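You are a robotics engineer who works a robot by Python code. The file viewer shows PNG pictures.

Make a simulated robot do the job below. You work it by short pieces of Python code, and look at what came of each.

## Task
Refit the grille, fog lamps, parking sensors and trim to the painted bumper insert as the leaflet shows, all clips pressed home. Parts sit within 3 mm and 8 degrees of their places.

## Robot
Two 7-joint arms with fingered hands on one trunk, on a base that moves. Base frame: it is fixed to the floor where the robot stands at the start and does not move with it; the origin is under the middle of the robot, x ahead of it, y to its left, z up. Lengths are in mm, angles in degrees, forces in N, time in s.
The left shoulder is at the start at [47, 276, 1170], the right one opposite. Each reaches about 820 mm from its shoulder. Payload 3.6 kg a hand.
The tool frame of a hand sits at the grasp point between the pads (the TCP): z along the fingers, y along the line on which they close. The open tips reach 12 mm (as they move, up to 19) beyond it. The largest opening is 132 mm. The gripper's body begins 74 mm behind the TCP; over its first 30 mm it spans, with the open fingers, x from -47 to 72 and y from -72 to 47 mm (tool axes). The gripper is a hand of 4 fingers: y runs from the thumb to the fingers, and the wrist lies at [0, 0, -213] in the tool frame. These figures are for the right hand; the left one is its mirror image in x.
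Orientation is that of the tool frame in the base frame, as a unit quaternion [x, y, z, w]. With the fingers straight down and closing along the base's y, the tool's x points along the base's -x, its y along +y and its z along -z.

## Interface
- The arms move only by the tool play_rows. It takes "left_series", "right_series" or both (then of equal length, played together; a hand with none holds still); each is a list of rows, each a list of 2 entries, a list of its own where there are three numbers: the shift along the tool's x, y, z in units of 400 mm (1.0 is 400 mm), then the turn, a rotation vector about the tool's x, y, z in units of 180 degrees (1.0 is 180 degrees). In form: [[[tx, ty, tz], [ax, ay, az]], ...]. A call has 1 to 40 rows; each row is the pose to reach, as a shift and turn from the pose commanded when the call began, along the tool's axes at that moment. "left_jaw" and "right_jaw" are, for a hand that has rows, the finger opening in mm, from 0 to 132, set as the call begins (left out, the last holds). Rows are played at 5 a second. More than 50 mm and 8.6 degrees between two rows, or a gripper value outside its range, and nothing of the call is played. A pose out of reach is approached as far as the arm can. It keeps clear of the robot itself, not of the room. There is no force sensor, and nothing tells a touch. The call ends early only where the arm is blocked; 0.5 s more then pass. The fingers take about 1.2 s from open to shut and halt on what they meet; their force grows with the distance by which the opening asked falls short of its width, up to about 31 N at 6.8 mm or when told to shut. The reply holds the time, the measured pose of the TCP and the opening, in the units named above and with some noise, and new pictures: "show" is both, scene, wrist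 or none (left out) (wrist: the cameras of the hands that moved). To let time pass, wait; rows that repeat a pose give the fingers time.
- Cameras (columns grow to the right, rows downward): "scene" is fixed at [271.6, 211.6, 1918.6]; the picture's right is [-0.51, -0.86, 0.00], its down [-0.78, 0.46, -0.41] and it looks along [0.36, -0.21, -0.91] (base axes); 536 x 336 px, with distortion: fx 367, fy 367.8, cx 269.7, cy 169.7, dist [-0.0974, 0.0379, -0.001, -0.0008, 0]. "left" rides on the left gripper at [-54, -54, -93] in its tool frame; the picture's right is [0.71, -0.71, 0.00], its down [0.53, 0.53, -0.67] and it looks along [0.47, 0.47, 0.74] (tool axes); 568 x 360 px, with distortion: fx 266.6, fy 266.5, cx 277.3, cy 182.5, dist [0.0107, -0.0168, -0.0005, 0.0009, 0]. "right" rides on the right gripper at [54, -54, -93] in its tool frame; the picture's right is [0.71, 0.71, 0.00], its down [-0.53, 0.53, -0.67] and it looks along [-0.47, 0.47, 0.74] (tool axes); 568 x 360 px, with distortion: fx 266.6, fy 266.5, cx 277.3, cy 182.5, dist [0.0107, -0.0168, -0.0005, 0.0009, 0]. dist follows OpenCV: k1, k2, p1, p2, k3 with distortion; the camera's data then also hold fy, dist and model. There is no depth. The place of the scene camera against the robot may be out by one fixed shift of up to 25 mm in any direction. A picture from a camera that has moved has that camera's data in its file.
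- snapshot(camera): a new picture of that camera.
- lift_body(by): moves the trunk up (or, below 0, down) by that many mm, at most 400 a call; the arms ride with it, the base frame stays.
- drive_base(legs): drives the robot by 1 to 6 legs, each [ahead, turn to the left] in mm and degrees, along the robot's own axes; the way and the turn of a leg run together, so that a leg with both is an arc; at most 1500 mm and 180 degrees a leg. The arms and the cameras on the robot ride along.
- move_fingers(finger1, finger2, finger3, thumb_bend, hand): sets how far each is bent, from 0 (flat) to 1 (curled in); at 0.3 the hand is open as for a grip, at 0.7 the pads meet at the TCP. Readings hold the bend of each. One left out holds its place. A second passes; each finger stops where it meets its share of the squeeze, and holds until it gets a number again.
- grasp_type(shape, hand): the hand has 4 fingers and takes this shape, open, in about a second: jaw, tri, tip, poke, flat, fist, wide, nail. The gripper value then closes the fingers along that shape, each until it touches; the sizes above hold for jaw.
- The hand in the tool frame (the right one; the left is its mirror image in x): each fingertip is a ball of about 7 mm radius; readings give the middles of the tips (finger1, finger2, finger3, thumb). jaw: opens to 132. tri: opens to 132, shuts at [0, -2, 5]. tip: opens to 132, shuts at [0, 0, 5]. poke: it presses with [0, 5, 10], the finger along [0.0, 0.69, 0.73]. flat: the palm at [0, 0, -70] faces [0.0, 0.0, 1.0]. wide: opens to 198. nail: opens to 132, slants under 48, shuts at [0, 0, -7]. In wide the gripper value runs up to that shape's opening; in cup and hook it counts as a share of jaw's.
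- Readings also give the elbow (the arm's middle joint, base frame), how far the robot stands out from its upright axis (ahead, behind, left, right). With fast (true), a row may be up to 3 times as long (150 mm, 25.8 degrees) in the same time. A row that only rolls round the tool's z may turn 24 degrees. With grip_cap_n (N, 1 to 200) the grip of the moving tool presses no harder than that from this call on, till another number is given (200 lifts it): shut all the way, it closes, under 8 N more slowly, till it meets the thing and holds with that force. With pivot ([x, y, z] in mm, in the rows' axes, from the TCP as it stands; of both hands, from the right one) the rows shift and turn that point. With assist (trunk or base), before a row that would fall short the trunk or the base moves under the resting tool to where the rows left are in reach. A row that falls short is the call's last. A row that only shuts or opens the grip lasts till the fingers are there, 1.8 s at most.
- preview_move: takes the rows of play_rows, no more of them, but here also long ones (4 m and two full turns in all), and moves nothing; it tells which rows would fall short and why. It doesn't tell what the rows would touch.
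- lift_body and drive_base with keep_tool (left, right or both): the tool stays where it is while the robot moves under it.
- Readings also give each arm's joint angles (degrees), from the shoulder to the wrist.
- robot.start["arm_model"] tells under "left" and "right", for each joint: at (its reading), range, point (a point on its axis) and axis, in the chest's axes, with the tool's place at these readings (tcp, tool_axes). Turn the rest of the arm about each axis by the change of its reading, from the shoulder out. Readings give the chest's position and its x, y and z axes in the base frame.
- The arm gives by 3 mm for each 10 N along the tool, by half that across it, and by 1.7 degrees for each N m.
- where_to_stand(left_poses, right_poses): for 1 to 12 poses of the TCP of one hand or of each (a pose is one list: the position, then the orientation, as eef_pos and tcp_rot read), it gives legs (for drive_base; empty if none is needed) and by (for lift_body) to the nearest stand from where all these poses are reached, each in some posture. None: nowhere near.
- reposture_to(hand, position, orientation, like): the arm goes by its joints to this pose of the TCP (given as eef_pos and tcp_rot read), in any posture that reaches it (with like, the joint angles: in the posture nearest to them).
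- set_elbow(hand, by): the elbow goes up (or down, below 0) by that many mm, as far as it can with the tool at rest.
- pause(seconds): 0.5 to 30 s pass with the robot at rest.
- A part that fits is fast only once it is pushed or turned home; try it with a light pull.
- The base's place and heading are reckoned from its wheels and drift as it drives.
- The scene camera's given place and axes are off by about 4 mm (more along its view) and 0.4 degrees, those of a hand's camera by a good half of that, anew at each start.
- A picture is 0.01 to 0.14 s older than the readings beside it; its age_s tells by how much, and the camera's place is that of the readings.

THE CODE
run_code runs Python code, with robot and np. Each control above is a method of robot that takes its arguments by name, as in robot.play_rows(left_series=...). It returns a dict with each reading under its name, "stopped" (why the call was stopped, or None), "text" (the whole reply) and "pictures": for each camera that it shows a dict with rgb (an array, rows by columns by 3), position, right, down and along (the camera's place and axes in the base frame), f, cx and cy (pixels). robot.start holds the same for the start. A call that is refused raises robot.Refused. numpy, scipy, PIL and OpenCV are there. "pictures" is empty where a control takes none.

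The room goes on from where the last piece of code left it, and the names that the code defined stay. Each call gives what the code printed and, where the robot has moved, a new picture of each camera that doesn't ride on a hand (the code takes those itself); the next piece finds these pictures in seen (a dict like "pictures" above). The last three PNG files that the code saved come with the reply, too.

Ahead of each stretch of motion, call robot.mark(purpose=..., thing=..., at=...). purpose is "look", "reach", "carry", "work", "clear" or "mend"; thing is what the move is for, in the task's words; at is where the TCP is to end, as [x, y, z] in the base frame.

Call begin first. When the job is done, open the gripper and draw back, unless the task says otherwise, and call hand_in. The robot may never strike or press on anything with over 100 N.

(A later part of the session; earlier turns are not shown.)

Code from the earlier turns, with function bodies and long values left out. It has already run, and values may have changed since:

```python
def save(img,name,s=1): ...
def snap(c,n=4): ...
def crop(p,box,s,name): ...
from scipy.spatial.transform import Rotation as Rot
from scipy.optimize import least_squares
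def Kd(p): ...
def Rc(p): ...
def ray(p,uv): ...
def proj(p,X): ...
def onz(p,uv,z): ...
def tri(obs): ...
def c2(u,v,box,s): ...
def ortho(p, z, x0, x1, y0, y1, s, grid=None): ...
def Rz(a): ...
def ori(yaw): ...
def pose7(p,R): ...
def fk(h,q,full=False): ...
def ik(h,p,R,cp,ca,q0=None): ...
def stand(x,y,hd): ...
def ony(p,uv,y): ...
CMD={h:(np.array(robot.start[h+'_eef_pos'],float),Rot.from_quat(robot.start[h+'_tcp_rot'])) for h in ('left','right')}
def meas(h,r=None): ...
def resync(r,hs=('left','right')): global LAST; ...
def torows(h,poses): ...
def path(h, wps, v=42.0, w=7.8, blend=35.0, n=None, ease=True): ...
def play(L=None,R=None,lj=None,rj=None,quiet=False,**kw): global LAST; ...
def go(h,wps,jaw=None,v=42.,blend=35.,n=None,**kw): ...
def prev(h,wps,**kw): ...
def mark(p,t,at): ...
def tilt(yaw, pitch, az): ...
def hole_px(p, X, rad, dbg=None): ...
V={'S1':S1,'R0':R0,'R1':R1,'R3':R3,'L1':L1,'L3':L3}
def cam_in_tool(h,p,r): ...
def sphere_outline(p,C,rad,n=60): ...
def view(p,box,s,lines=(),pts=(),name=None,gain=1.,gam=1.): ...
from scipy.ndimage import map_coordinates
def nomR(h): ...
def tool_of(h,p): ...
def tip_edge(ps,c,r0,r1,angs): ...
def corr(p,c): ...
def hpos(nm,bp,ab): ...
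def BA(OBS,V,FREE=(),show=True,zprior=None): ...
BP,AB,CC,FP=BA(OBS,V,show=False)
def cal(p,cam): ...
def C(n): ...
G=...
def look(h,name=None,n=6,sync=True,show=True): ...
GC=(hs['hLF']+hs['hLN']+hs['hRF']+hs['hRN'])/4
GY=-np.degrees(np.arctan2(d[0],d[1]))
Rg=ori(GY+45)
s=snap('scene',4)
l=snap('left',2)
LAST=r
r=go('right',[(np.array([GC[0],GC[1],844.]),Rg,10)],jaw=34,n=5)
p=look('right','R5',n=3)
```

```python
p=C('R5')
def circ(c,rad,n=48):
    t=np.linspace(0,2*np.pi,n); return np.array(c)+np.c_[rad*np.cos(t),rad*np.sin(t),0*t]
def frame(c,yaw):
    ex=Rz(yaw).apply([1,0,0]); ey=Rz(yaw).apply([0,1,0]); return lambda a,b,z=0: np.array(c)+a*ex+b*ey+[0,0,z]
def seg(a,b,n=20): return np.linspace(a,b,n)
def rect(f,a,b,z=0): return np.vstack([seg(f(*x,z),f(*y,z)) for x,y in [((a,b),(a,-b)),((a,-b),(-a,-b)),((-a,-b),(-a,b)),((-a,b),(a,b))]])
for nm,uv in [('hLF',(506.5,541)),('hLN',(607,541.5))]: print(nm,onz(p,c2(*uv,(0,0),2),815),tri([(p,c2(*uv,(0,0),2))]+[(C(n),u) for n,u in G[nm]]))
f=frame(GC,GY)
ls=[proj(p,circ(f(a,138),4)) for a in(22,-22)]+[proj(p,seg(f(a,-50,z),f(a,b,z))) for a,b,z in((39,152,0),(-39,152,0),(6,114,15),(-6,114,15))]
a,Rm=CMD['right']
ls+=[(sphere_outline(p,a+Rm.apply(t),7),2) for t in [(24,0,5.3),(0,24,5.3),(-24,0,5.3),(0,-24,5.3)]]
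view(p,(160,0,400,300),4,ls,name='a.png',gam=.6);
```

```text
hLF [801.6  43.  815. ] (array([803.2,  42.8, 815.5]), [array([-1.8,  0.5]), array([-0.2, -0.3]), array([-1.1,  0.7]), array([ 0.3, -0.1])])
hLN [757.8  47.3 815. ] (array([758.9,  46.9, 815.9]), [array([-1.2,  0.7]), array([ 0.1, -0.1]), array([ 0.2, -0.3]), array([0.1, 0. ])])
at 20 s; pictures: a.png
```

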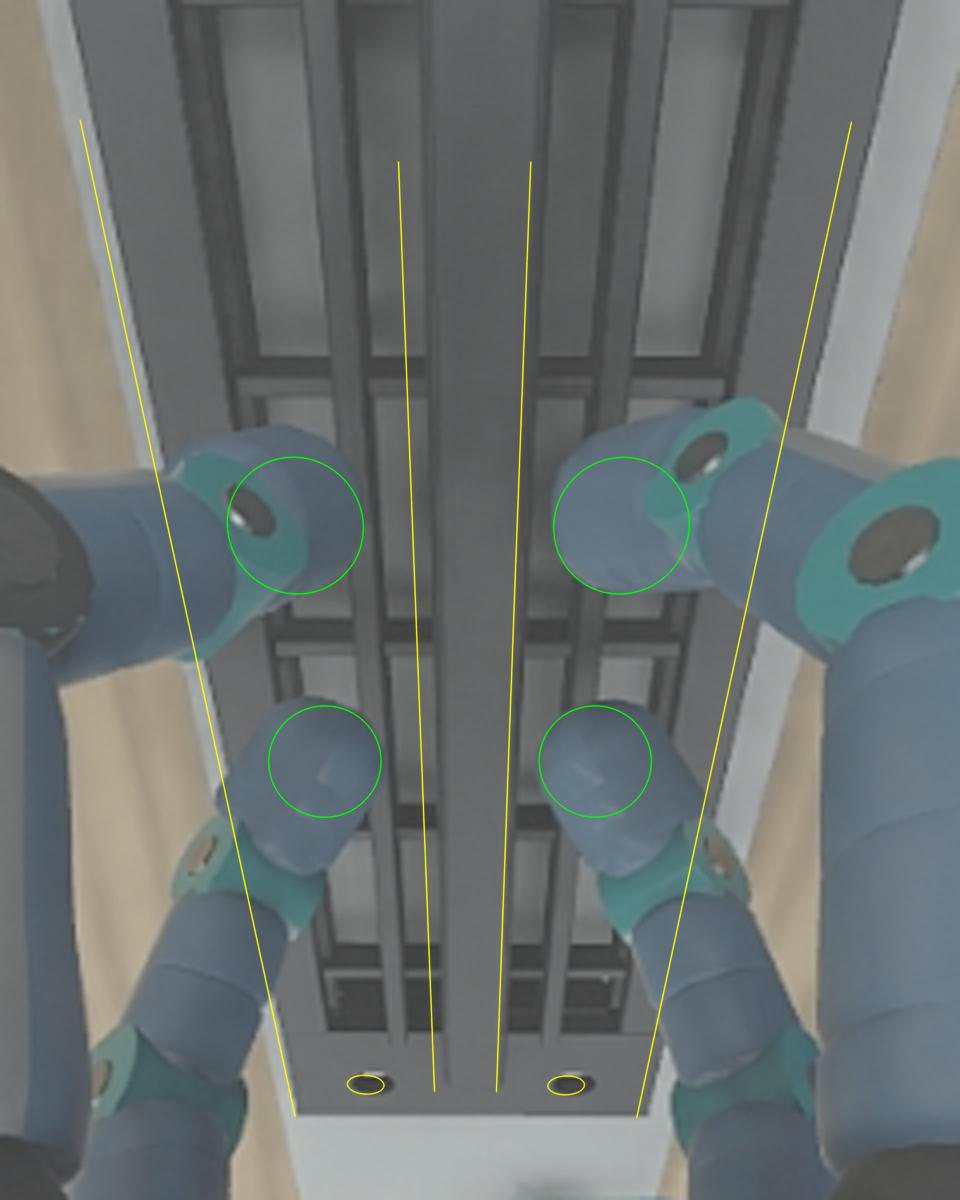

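```python
GC2=GC+[-2.0,0.2,0]
gp=np.array([GC2[0],GC2[1],829.6])
mark('reach','grille',gp)
r=go('right',[(gp,Rg,6)])
r=play(R=[CMD['right']],rj=0)
print(r['right_fingertips'],r['right_bend'])
p=look('right','R6',n=3,sync=False); save(p['rgb'],'r.png',2)
```

```text
right t 21.3 at [766.8 -91.4 831.4] err [0.2 0.1 1.8] rot [ 0.1  0.  -0.2] w 34.2 q [ 80.  11. -75.  53.  80. -81. -78.]
right t 22.0 at [766.8 -91.9 831.5] err [ 0.2 -0.4  1.9] rot [-0.   0.1 -0.2] w 21.2 q [ 80.  11. -75.  53.  80. -81. -78.]
[[16.1, 0.7, 5.4], [-1.0, 17.4, 4.7], [-18.8, 0.2, 4.8], [0.5, -16.7, 5.4]] [0.64, 0.64, 0.63, 0.64]
look right [768.2 -90.2 831.8] vs cmd [1.7 1.3 2.2] [-0.1, -0.02, -0.28]
at 22 s; pictures: scene, r.png
```

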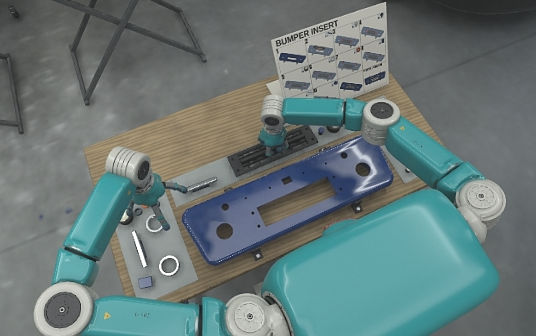

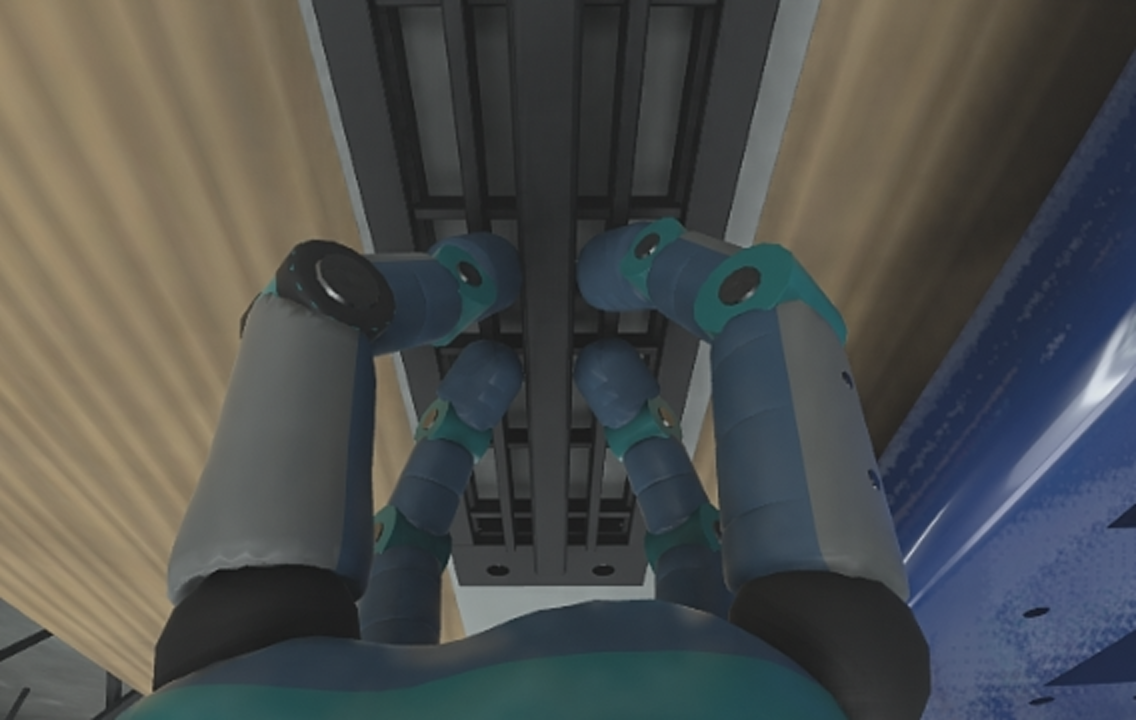

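```python
LOG=[]
def look(h,name=None,n=5,sync=False):
    p=snap(h,n); a,Rm=tool_of(h,p); e,Re=meas(h)
    rv=lambda R_: np.degrees((R_*CMD[h][1].inv()).as_rotvec())
    print('look',h,name,'cmd',CMD[h][0],'cam-cmd',a-CMD[h][0],np.round(rv(Rm),2).tolist(),'eef-cmd',e-CMD[h][0],np.round(rv(Re),2).tolist())
    p['cmd']=CMD[h]; p['eef']=(e,Re); p['camtool']=(a,Rm); p['hand']=h; p['tips']=np.array(LAST[h+'_fingertips'])
    if sync: CMD[h]=(a,Rm)
    if name: V[name]=p
    return p
Rb=ori(BP[3]+45)
t=np.array([BP[0],BP[1],903.])
mark('carry','grille',[BP[0],BP[1],879.6])
a=CMD['right'][0]
r=go('right',[(a+[0,0,20],Rg,12),(a+[0,0,92],Rg,30),(t+[0,0,18],Rb,36),(t,Rb,12)],blend=[5,22,14])
print(r['right_fingertips'],r['right_bend'])
p=look('right','R7'); save(p['rgb'],'r.png',3)
p=look('left','L7'); save(p['rgb'],'l.png',2)
```

```text
right t 25.5 at [562.2 -51.1 903.2] err [2.1 0.9 0.2] rot [-0.1  0.3 -0.1] w 18.4 q [ 82.  21. -74. 109.  82. -90. -32.]
[[13.4, 0.2, 3.8], [0.1, 13.6, 4.2], [-13.8, 0.2, 3.7], [0.0, -13.1, 4.1]] [0.67, 0.66, 0.66, 0.65]
look right R7 cmd [560.1 -52.  903. ] cam-cmd [ 1.3  2.3 -0.7] [-0.03, 0.26, 0.09] eef-cmd [2.1 0.9 0.2] [-0.12, 0.32, -0.06]
look left L7 cmd [ 700.8  300.5 1020.2] cam-cmd [-2.1 -1.  -1.4] [-0.01, 0.12, 0.04] eef-cmd [-1.6 -0.9 -1.2] [-0.02, 0.02, -0.05]
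at 25 s; pictures: scene, r.png, l.png
```

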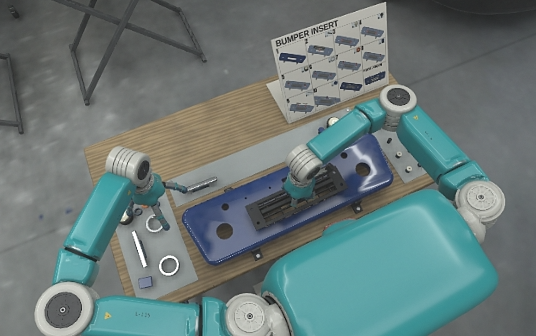

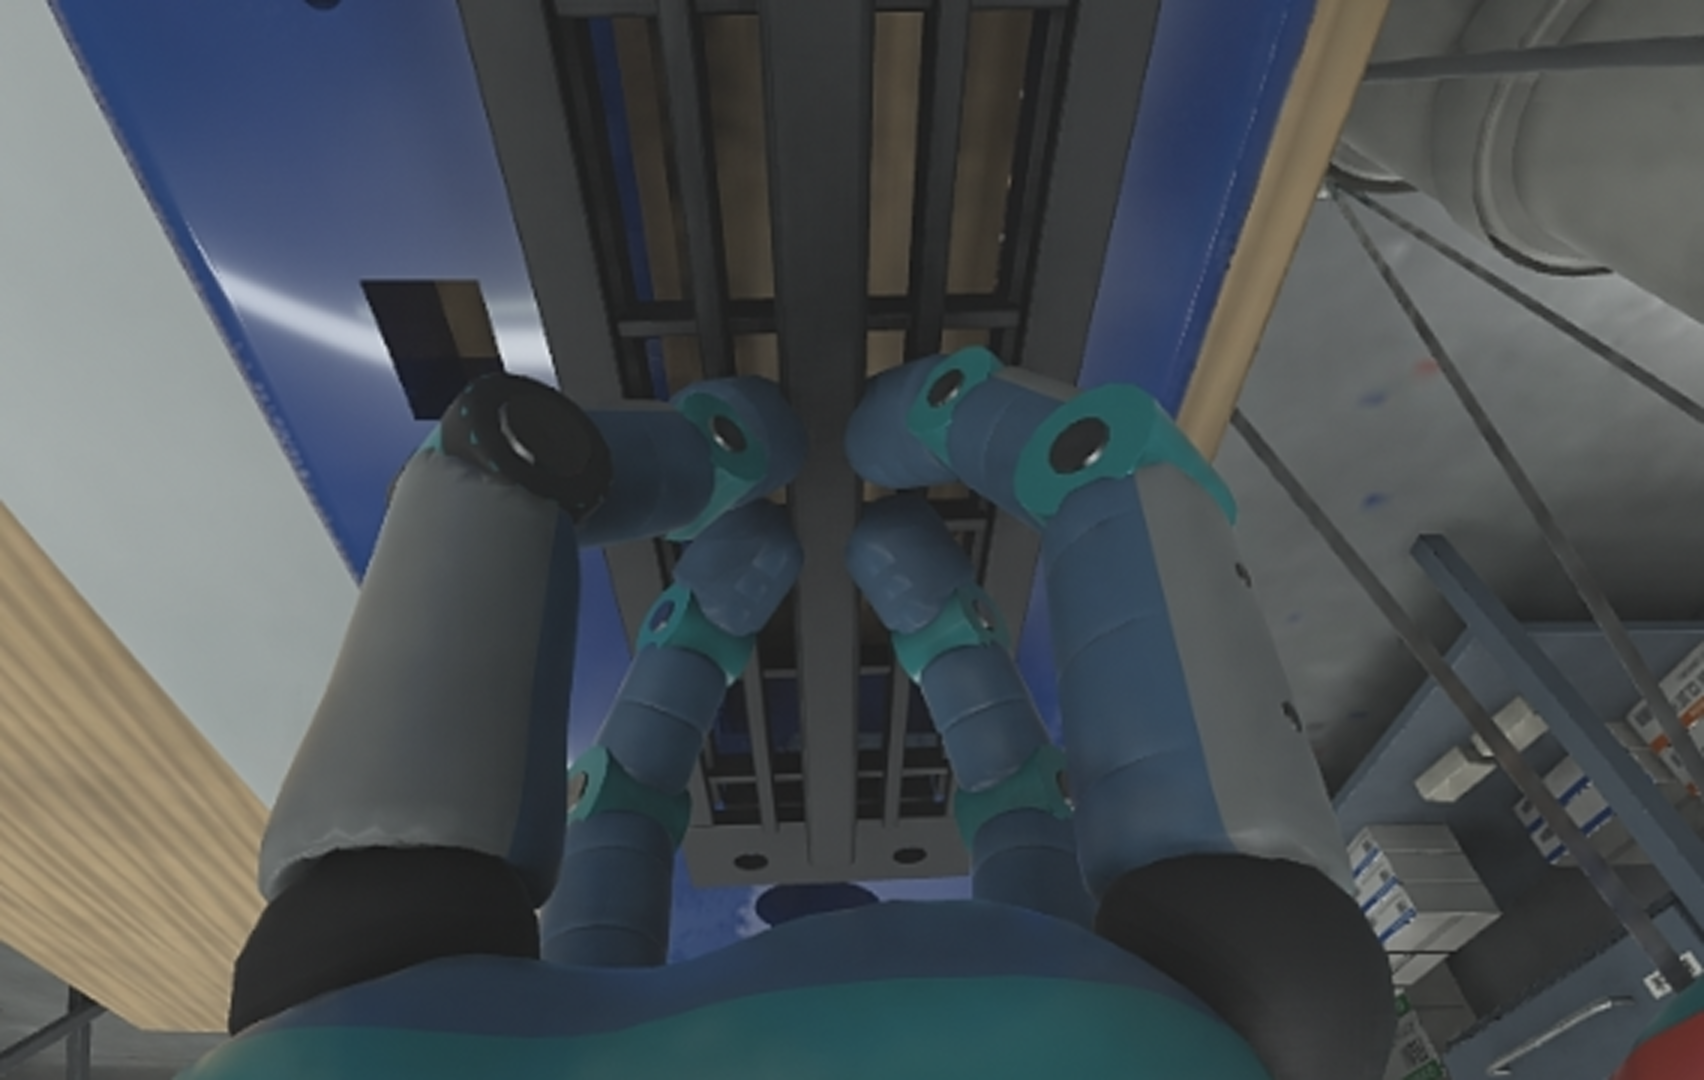

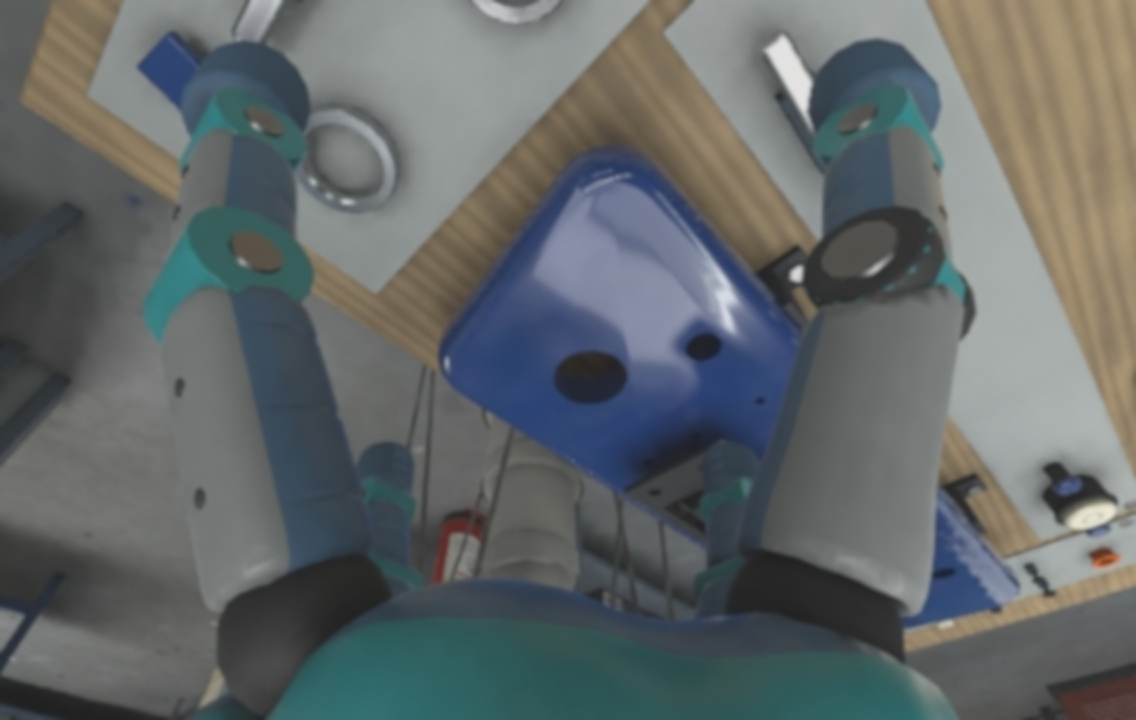

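```python
def gray(p): return p['rgb'].astype(float)
def edge_search(p,uv,nrm,k,pol=0,sig=.5):
    # strongest colour edge along the normal; returns offsets and strengths
    ts=np.arange(-k,k+.01,.1); im=gray(p)
    U=uv[:,None,0]+nrm[:,None,0]*ts; W=uv[:,None,1]+nrm[:,None,1]*ts
    pr=np.stack([map_coordinates(im[...,c],[W,U],order=3,mode='nearest') for c in range(3)],-1)
    from scipy.ndimage import gaussian_filter1d
    g=gaussian_filter1d(pr,sig*10,axis=1,order=1,mode='nearest')*10
    m=np.linalg.norm(g,axis=2) if pol==0 else pol*g.sum(2)/1.7
    i=m.argmax(1); ok=(i>1)&(i<len(ts)-2)
    return ts[i],m[np.arange(len(i)),i]*ok
def fit_edges(p,model,x0,sig,ks=(5,3,2),thr=3,verbose=True,fs=.4):
    # model(x)-> list of 3D polylines (or (polyline,polarity)); x0 with prior sig
    x=np.array(x0,float); H,Wd=p['rgb'].shape[:2]
    def un(x):
        m=model(x); return [l[0] if isinstance(l,tuple) else l for l in m],[l[1] if isinstance(l,tuple) else 0 for l in m]
    for k in ks:
        T=[];Nn=[];OK=[]
        for l,pol in zip(*un(x)):
            uv=proj(p,l); t=np.gradient(uv,axis=0); n=np.c_[t[:,1],-t[:,0]]; n/=np.linalg.norm(n,axis=1)[:,None]+1e-9
            o,m=edge_search(p,uv,n,k,pol); T.append(uv+n*o[:,None]); Nn.append(n); OK.append((m>thr)&(uv[:,0]>1)&(uv[:,0]<Wd-2)&(uv[:,1]>1)&(uv[:,1]<H-2))
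        T=np.vstack(T);Nn=np.vstack(Nn);OK=np.concatenate(OK)
        f=lambda x: np.r_[((proj(p,np.vstack(un(x)[0]))-T)*Nn).sum(1)[OK],(x-x0)/np.array(sig)*.5]
        s=least_squares(f,x,loss='cauchy',f_scale=fs); x=s.x
    if verbose: print('fit',np.round(x,2).tolist(),'n',OK.sum(),'med',np.median(abs(s.fun[:OK.sum()])).round(2))
    return x,[proj(p,l) for l in un(x)[0]],T[OK]
def pf(c,yaw,rx=0,ry=0):
    M=(Rz(yaw)*Rot.from_euler('xy',[rx,ry],degrees=True)).as_matrix(); c=np.array(c,float)
    return lambda L: np.array(L,float)@M.T+c
def gmodel(x,d):
    f=pf(x[:3],x[3],x[4],x[5]); hw,hl,iw,il,cb=d
    L=[seg((s*hw,-58,0),(s*hw,-14,0),25) for s in(1,-1)]+[seg((s*iw,-58,0),(s*iw,-25,0),15) for s in(1,-1)]
    L+=[seg((-34,hl,0),(34,hl,0),25)]+[circ((s*22,138,0),4.5,20) for s in(1,-1)]+[seg((s*8,il,0),(s*12,il,0),4) for s in(1,-1)]+[seg((s*20,il,0),(s*27,il,0),5) for s in(1,-1)]
    L+=[seg((s*20,cb,-2),(s*26,cb,-2),8) for s in(1,-1)]
    return [f(l) for l in L]
p=C('R5')
print([onz(p,c2(*uv,(160,0),4),815)-GC2 for uv in [(73,0),(902,0),(171,0),(795,0),(296,1114),(648,1114),(328,1032),(618,1032),(280,376),(690,376)]])
save(np.clip(255*(ortho(p,815,715,825,-170,75,6,10)/255.)**.6,0,255).astype(np.uint8),'a.png')
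save(np.clip(255*(ortho(C('R7'),886,500,680,-130,115,6,10)/255.)**.6,0,255).astype(np.uint8),'b.png')
```

```text
[array([ 33.4, -63.6,   0. ]), array([-44.9, -56.3,   0. ]), array([ 24.1, -62.7,   0. ]), array([-34.8, -57.2,   0. ]), array([ 54.7, 146.6,   0. ]), array([-25. , 153.6,   0. ]), array([ 41.3, 113.8,   0. ]), array([-18.3, 119.1,   0. ]), array([ 21.6, -25.3,   0. ]), array([-26.6, -20.9,   0. ])]
at 25 s; pictures: a.png, b.png
```

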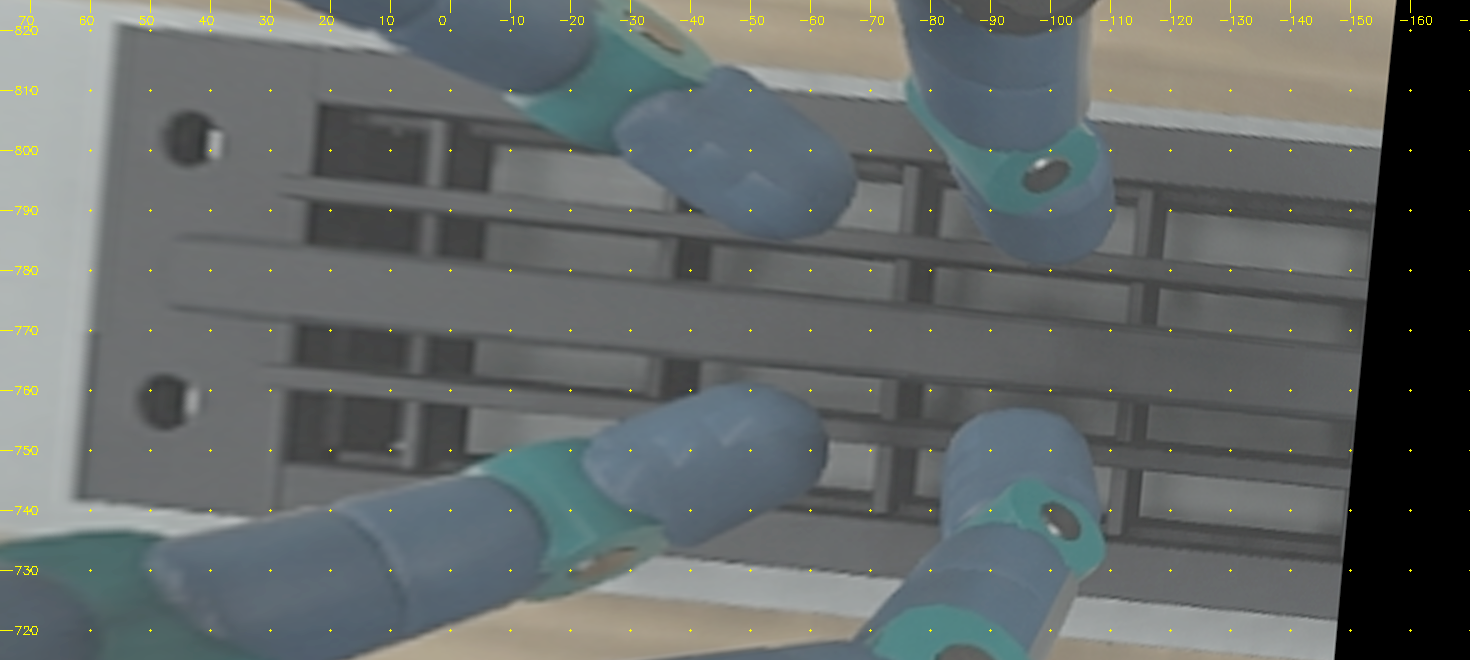

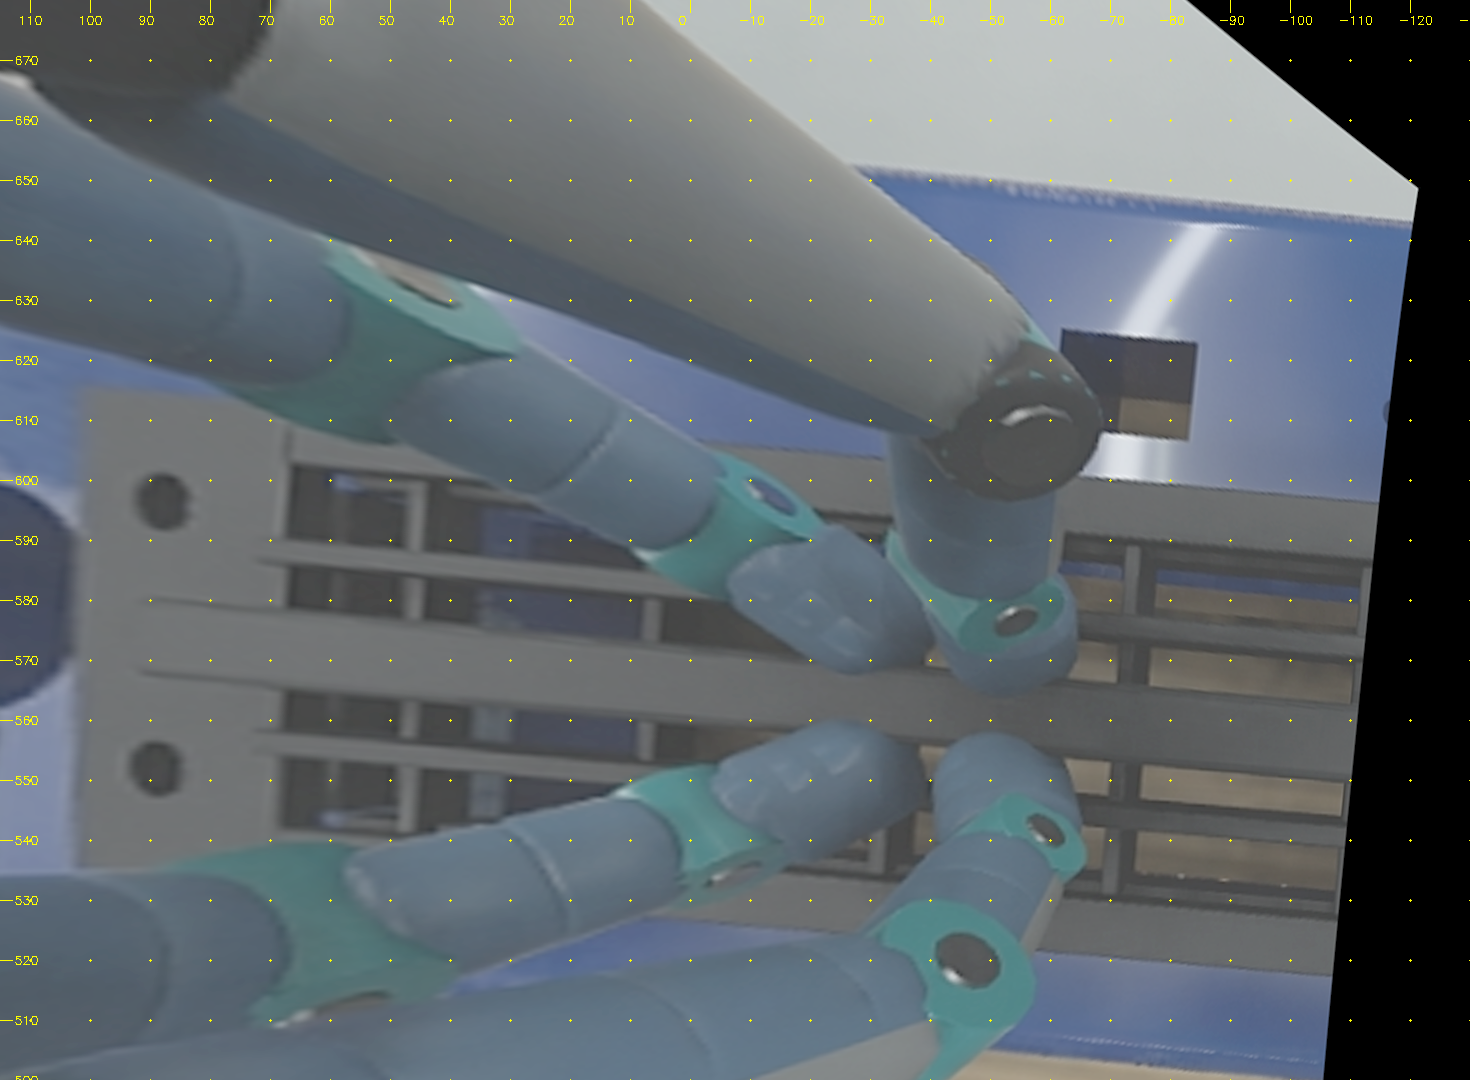

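```python
p=C('R5')
x,ls,T=fit_edges(p,lambda x:gmodel(np.r_[x[:4],x[4],0],[40,152,30,x[5],x[6]]) if 0 else gmodel(np.r_[x[:4],x[4],x[5]],[40,152,30,x[6],x[7]]),[766.6,-91.5,814.5,-5.5,0,0,117,-21],[3,3,3,1,.1,.1,2,3],ks=(3,2,1.5))
GD=[40,152,30,x[6],x[7]]; i1=view(p,(160,0,400,300),3,ls,gam=.6)
p=C('R7')
def pnp_pts(p,Xo,uv,x0,sig):
    f=lambda x: np.r_[(proj(p,pf(x[:3],*x[3:])(Xo))-uv).ravel(),(x-x0)/np.array(sig)*.5]
    s=least_squares(f,x0); print('pnp',s.x,s.fun[:-6]); return s.x
x0=np.array([561,-51,887,-5.7,0,-3.])
xg,ls,T=fit_edges(p,lambda x:gmodel(x,GD),x0,[3,3,3,1,2,3],ks=(4,3,2,1.5))
def tow(x): 
    f=pf(x[:3],x[3]); return [f(l) for l in [seg((74-9,-14,0),(74+9,-14,0),15),seg((74+10.5,-12,0),(74+10.5,12,0),15),seg((74-10.5,-12,0),(74-10.5,0,0),10),seg((74+9,14,0),(74+6,14,0),4)]]
for n in('R3','R1'):
    pp=C(n); 
    uvs=[(1151,462),(1219,461),(1193,533),(1129,533)] if n=='R3' else [(1324,703),(1393,651),(1457,718),(1388,767)]
    X=np.array([onz(pp,c2(*uv,(0,0),3) if n=='R3' else c2(*uv,(160,60),7),BP[2]) for uv in uvs]); print(n,Rz(-BP[3]).apply(X-BP[:3]))
X=np.array([onz(p,c2(*uv,(0,0),3),BP[2]) for uv in [(360,280),(477,280),(415,420)]]); print(Rz(-BP[3]).apply(X-BP[:3]))
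i2=view(p,(100,0,400,300),3,ls+[(proj(p,l),1) for l in tow(BP)]+[(proj(p,rect(pf0,32,119)),2) for pf0 in [frame(BP[:3],BP[3])]]+[(proj(p,circ(hpos('lampL',BP,AB),24)),2)],gam=.6)
save(np.hstack([i1,i2]),'a.png')
```

```text
fit [766.82, -90.8, 814.15, -5.51, 0.12, -0.01, 117.6, -22.4] n 178 med 0.14
fit [561.72, -49.51, 885.78, -5.07, 0.2, -1.96] n 179 med 0.2
R3 [[ 83.5 -13.4   0. ]
 [ 63.  -13.9   0. ]
 [ 62.   14.9   0. ]
 [ 82.8  15.    0. ]]
R1 [[ 83.6 -13.9   0. ]
 [ 63.5 -15.2   0. ]
 [ 63.6  12.4   0. ]
 [ 83.8  13.7   0. ]]
[[ 81.3 -14.9   0. ]
 [ 61.1 -14.9   0. ]
 [ 81.6  13.6   0. ]]
at 25 s; pictures: a.png
```

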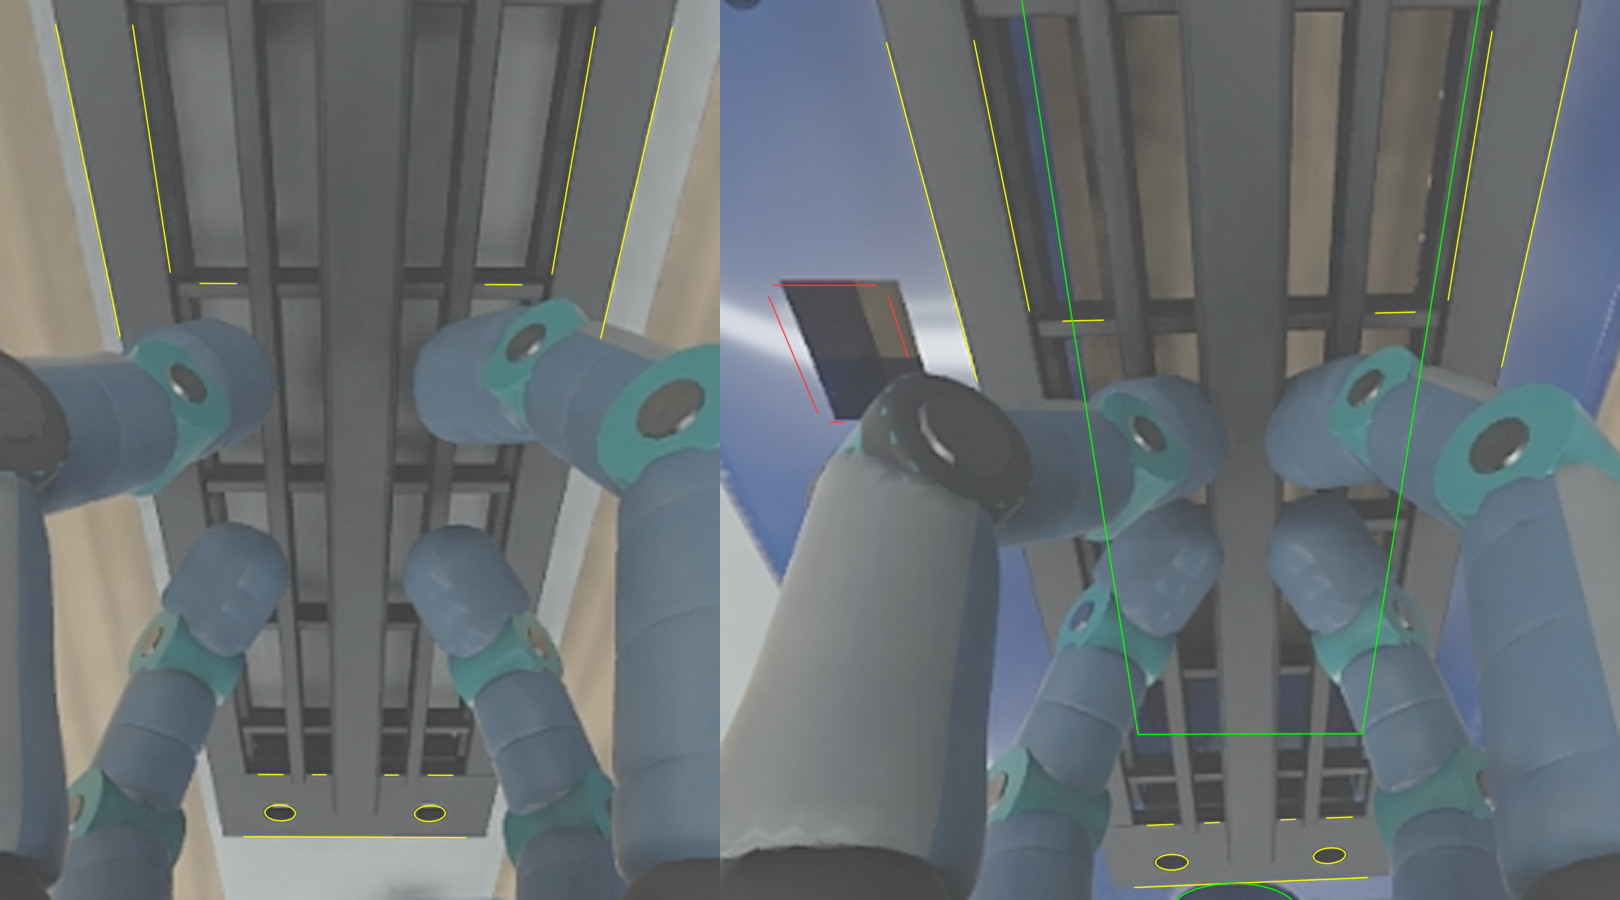

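```python
def toB(X): return Rz(-BP[3]).apply(np.array(X)-BP[:3])
print(toB([onz(C('R1'),c2(*uv,(160,60),7),BP[2]) for uv in [(1230,253),(1520,10)]]))
print(toB([onz(C('L1'),c2(*uv,(0,0),2),BP[2]) for uv in [(697,128),(747,192)]]))
print(toB([onz(C('R0'),c2(*uv,(0,0),2),BP[2]) for uv in [(408,331),(462,288),(581,465),(628,440)]]))
def bedges(x,which):
    f=pf(x[:3],*x[3:6]); L=[]
    if 'tow' in which: L+=[seg((74-9,-14.3,0),(74+9,-14.3,0),15),seg((74+10.3,-12,0),(74+10.3,12,0),15),seg((74-10.3,-12,0),(74-10.3,0,0),10),seg((74+9,14.3,0),(74+6,14.3,0),4)]
    return [f(l) for l in L]
p=C('R7')
def m(x):
    f=pf(x[:3],*x[3:6])
    t=np.radians(np.linspace(185,355,25))
    return bedges(x,['tow'])+[f(np.c_[6+24*np.cos(t),235+24*np.sin(t),0*t]),f(circ((74,-58,0),3.1,24))]
xb,ls,T=fit_edges(p,m,np.r_[BP+[-2,0,0,0],0,0],[2,2,1.2,.2,.1,.1],ks=(4,2,1.5))
f=pf(xb[:3],*xb[3:6])
view(p,(90,0,330,320),4,ls+[(proj(p,f(seg((a,-60,0),(a,0,0)))),2) for a in (30,)],gam=.6,name='a.png');
```

```text
[[  32.7 -120.5    0. ]
 [ -32.1 -120.8    0. ]]
[[ 32.3 118.5   0. ]
 [-33.9 118.8   0. ]]
[[  33.4 -117.5    0. ]
 [ -33.3 -118.9    0. ]
 [  31.6  121.5    0. ]
 [ -30.9  119.     0. ]]
fit [557.9, -51.81, 858.89, -5.83, -0.05, -0.01] n 68 med 0.11
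at 25 s; pictures: a.png
```

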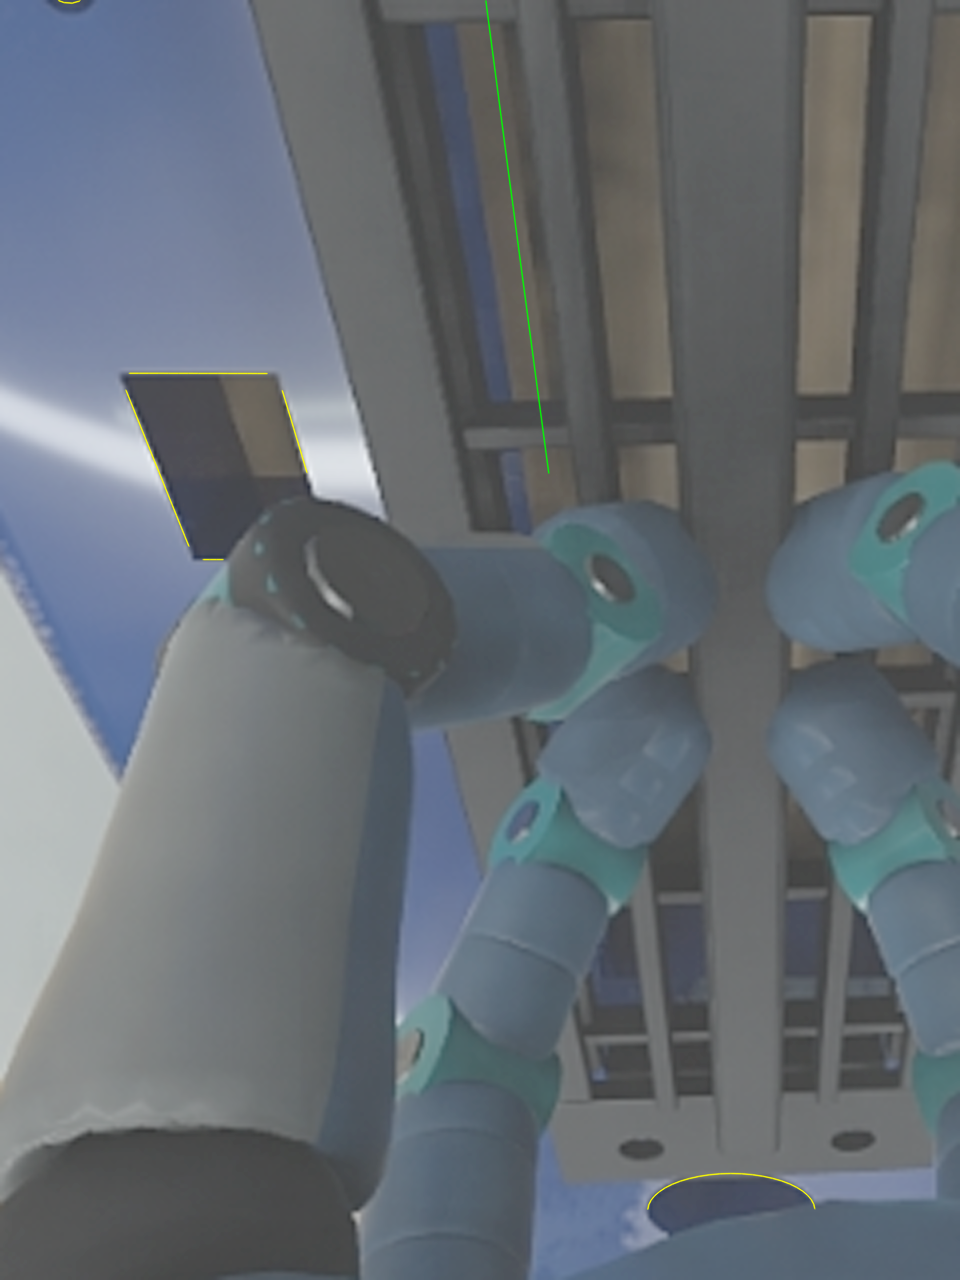

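```python
def P6(x): return np.array(x[:3],float),Rz(x[3])*Rot.from_euler('xy',[x[4],x[5]],degrees=True)
def retarget(p,obj,tgt):
    # commanded pose that takes the held thing from obj to tgt, both as seen in picture p
    a,Ra=p['camtool']; c,Rc_=p['cmd']
    dR=tgt[1]*obj[1].inv(); a2=tgt[0]+dR.apply(a-obj[0]); Ra2=dR*Ra
    return c+Rc_.apply(Ra.inv().apply(a2-a)),Rc_*(Ra.inv()*Ra2)
xt=xb.copy(); xt[0]+=.6; xt[2]+=3
seat,Rs=retarget(V['R7'],P6(xg),P6(xt)); print(seat,Rs.as_euler('xyz',degrees=True))
mark('carry','grille',seat)
r=go('right',[(seat+[0,0,14],Rs,6),(seat+[0,0,5],Rs,4)],blend=2)
p=look('right','R8'); p=C('R8')
a,Ra=V['R8']['camtool']
xg2,ls,T=fit_edges(p,lambda x:gmodel(x,GD),np.r_[a+xt[:3]-seat-[0,0,0],xt[3:]],[3,3,3,1,2,3],ks=(4,3,2,1.5))
xb2,ls2,T=fit_edges(p,lambda x:bedges(x,['tow']),np.r_[a+xt[:3]-seat-[0,0,8],xt[3:]],[2,2,1,.1,.1,.1],ks=(4,2,1.5))
view(p,(60,0,450,320),3,ls+[(l,1) for l in ls2],gam=.6,name='a.png');
print(r['right_fingertips'])
p=look('left','L8'); view(p,(260,180,420,300),7,gam=.7,name='l.png');
```

```text
[557.5 -54.3 879.1] [ 178.8   -1.6 -141.4]
right t 27.2 at [559.5 -53.  885.8] err [2.  1.3 1.7] rot [-0.1  0.2 -0.2] w 18.6 q [ 80.  20. -76. 108.  82. -89. -32.]
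look right R8 cmd [557.5 -54.3 884.1] cam-cmd [0.9 1.2 1.1] [-0.07, 0.23, -0.28] eef-cmd [2.  1.3 1.7] [-0.1, 0.17, -0.24]
fit [558.48, -50.66, 868.36, -6.16, -0.62, -0.08] n 179 med 0.21
fit [557.99, -53.5, 859.99, -5.84, -0.03, -0.01] n 44 med 0.08
[[13.4, 0.2, 3.8], [0.1, 13.6, 4.2], [-13.8, 0.2, 3.7], [0.0, -13.1, 4.1]]
look left L8 cmd [ 700.8  300.5 1020.2] cam-cmd [-2.1 -0.9 -1.4] [-0.02, 0.12, 0.04] eef-cmd [-1.6 -0.9 -1.2] [-0.02, 0.02, -0.05]
at 27 s; pictures: scene, a.png, l.png
```

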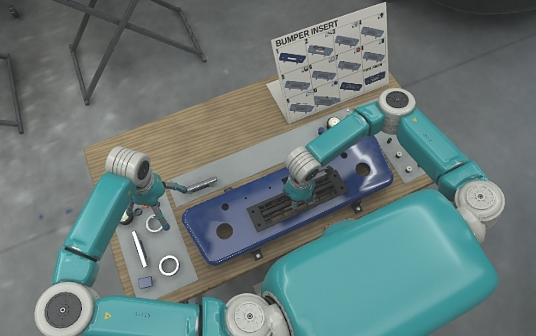

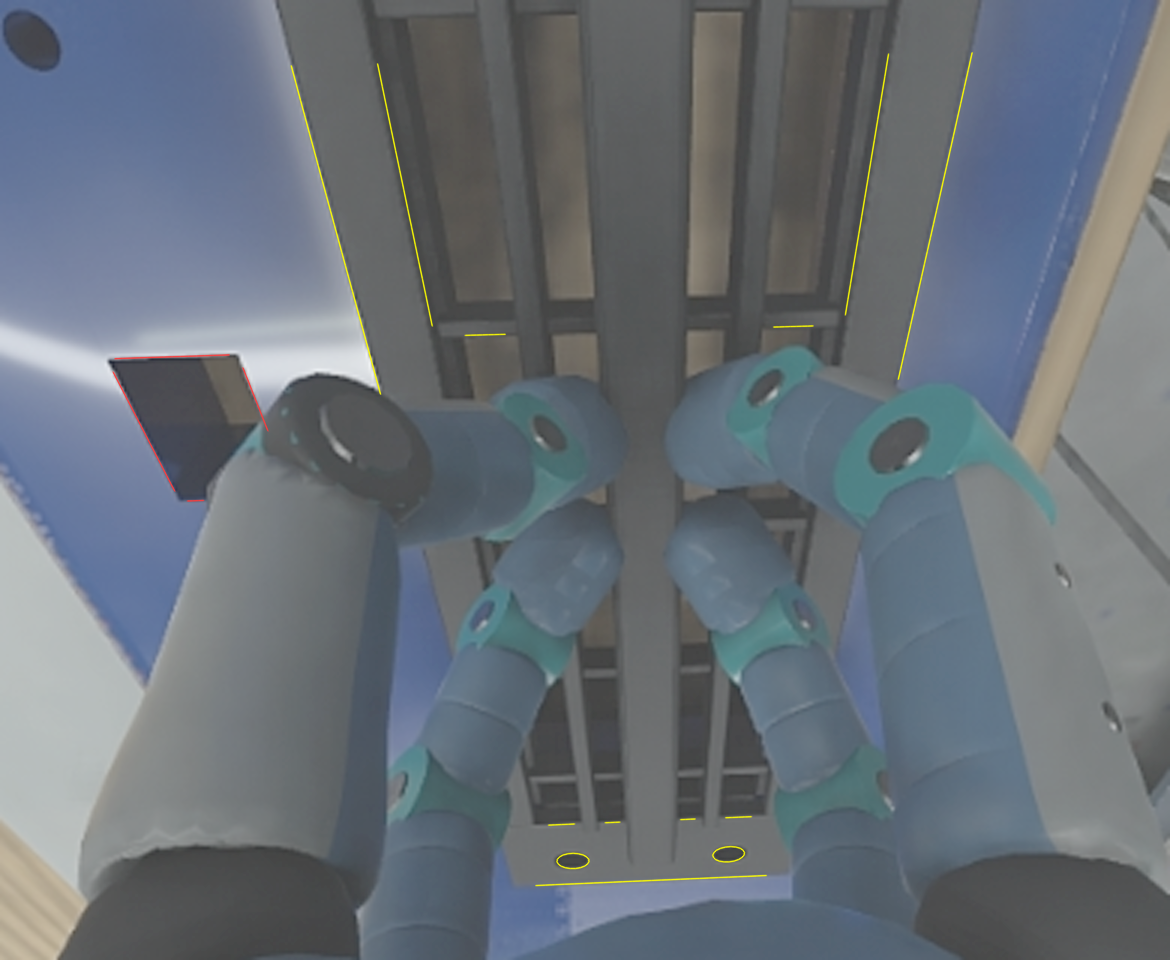

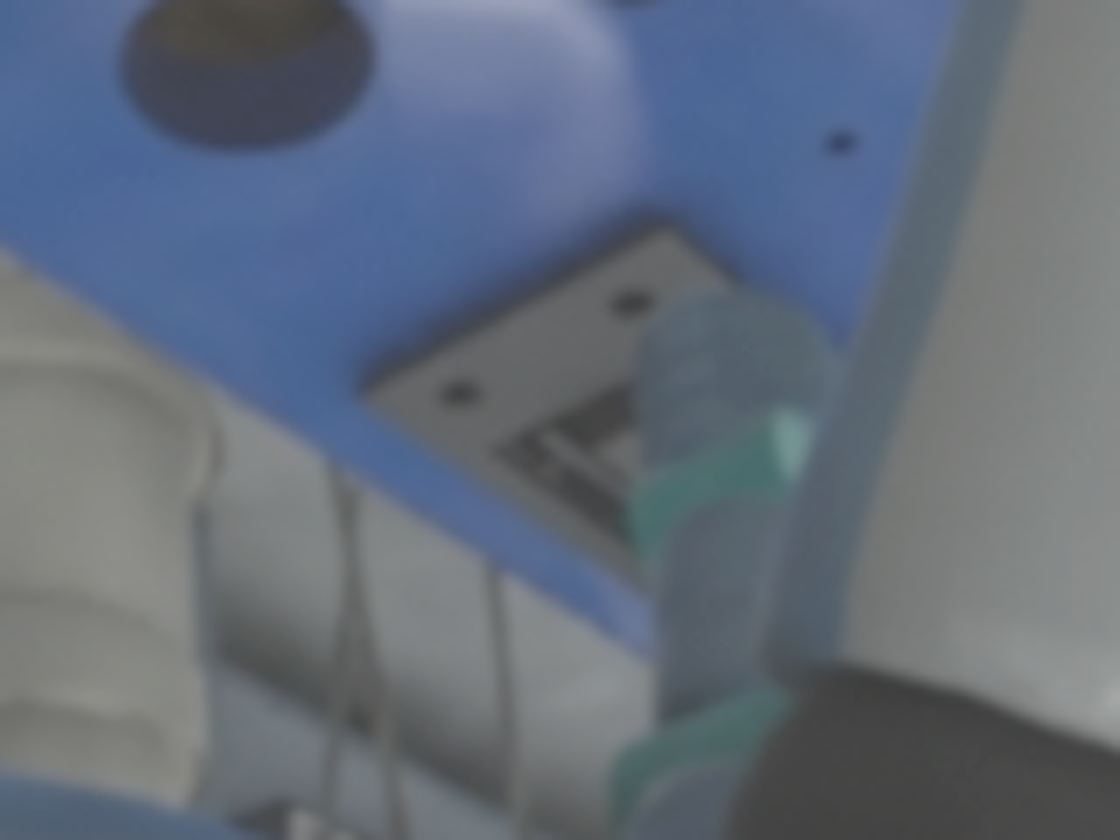

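```python
def inhand(p,obj):
    a,Ra=p['camtool']; return Ra.inv().apply(obj[0]-a),Ra.inv()*obj[1]
def frominhand(p,ih):
    a,Ra=p['camtool']; return a+Ra.apply(ih[0]),Ra*ih[1]
ih=inhand(V['R7'],P6(xg)); o=frominhand(V['R8'],ih); print(o[0],o[1].as_euler('xyz',degrees=True),xb2)
mark('work','grille',seat)
r=go('right',[(seat+[0,0,-3.5],Rs,3)])
p=look('right','R9'); p=C('R9')
o=frominhand(V['R9'],ih); e=o[1].as_euler('xyz',degrees=True)
xg3,ls,T=fit_edges(p,lambda x:gmodel(x,GD),np.r_[o[0],e[2],0,0],[3,3,3,1,2,3],ks=(2.5,2,1.5))
xb3,ls2,T=fit_edges(p,lambda x:bedges(x,['tow'])+[pf(x[:3],*x[3:])(circ((74,-58,0),3.1,24))],np.r_[o[0]-[0.6,0,3],xt[3:]],[2,2,2,.1,.1,.1],ks=(4,2,1.5))
view(p,(40,0,450,320),3,ls+[(l,1) for l in ls2],gam=.6,name='a.png');
print(r['right_fingertips'])
p=look('left','L9'); pl=C('L3'); pl['rgb']=p['rgb']
f=pf(BP[:3]+[0,0,3],BP[3])
view(pl,(260,180,420,300),7,[proj(pl,f(circ((a,138,0),4.5))) for a in(22,-22)]+[proj(pl,f(seg((-40,152,0),(40,152,0))))],gam=.7,name='l.png');
```

```text
[558.2 -52.9 868.6] [-0.1 -0.  -6.2] [558.  -53.5 860.   -5.8  -0.   -0. ]
STOPPED stopped in row 4 (right hand): the arm was blocked; the commanded pose is now the measured one
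t: 28.6
left_eef_pos: [698.9, 299.5, 1019.0]
left_tcp_rot: [-0.672, 0.741, 0.0, 0.0]
left_width: 132.1
left_shape: jaw
left_bend: [0.3, 0.3, 0.3, 0.3]
left_fingertips: [[-72.8, 0.0, 4.6], [0.1, 72.6, 5.7], [72.6, 0.1, 4.8], [-0.7, -72.8, 4.5]]
left_joint angles: [83.6, 85.2, -72.8, 110.0, -76.8, 88.5, 43.0]
left_elbow: [485.8, 496.3, 1234.6]
right_eef_pos: [560.8, -51.2, 885.3]
right_tcp_rot: [-0.329, 0.944, 0.009, -0.012]
right_width: 16.6
right_shape: jaw
right_bend: [0.74, 0.74, 0.74, 0.67]
right_fingertips: [[3.4, 0.5, -1.9], [-0.5, 3.6, -2.4], [-2.3, -0.4, -0.7], [-0.3, -3.8, -1.5]]
right_joint angles: [80.4, 20.4, -75.5, 107.5, 81.1, -89.0, -32.1]
right_elbow: [571.0, -340.1, 1104.9]
right joints allow a turn about the tool's z of: [210.0, -140.0]
trunk travel left (down, up): [-424.0, 252.0]
robot x, y, heading: [242.2, -27.0, -5.5]
stands out: [502.0, 260.0, 619.0, 357.0]
chest position: [249.0, -28.1, 1146.3]
chest axes: [[0.9949, -0.096, -0.0298], [0.0961, 0.9954, 0.0], [0.0297, -0.0029, 0.9996]]
stopped in row 4 (right hand): the arm was blocked; the commanded pose is now the measured one
look right R9 cmd [560.8 -51.2 885.3] cam-cmd [ 0.   0.1 -0.1] [-0.07, 0.1, 0.01] eef-cmd [0. 0. 0.] [0.0, 0.0, 0.0]
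fit [561.38, -52.17, 868.55, -5.72, 0.09, -0.24] n 116 med 0.27
fit [561.6, -50.58, 865.68, -6.43, -0.04, -0.0] n 19 med 0.13
[[3.4, 0.5, -1.9], [-0.5, 3.6, -2.4], [-2.3, -0.4, -0.7], [-0.3, -3.8, -1.5]]
look left L9 cmd [ 700.8  300.5 1020.2] cam-cmd [-2.5 -1.3  2. ] [0.07, 0.07, 0.04] eef-cmd [-1.9 -1.  -1.2] [-0.02, 0.02, -0.05]
at 29 s; pictures: scene, a.png, l.png
```

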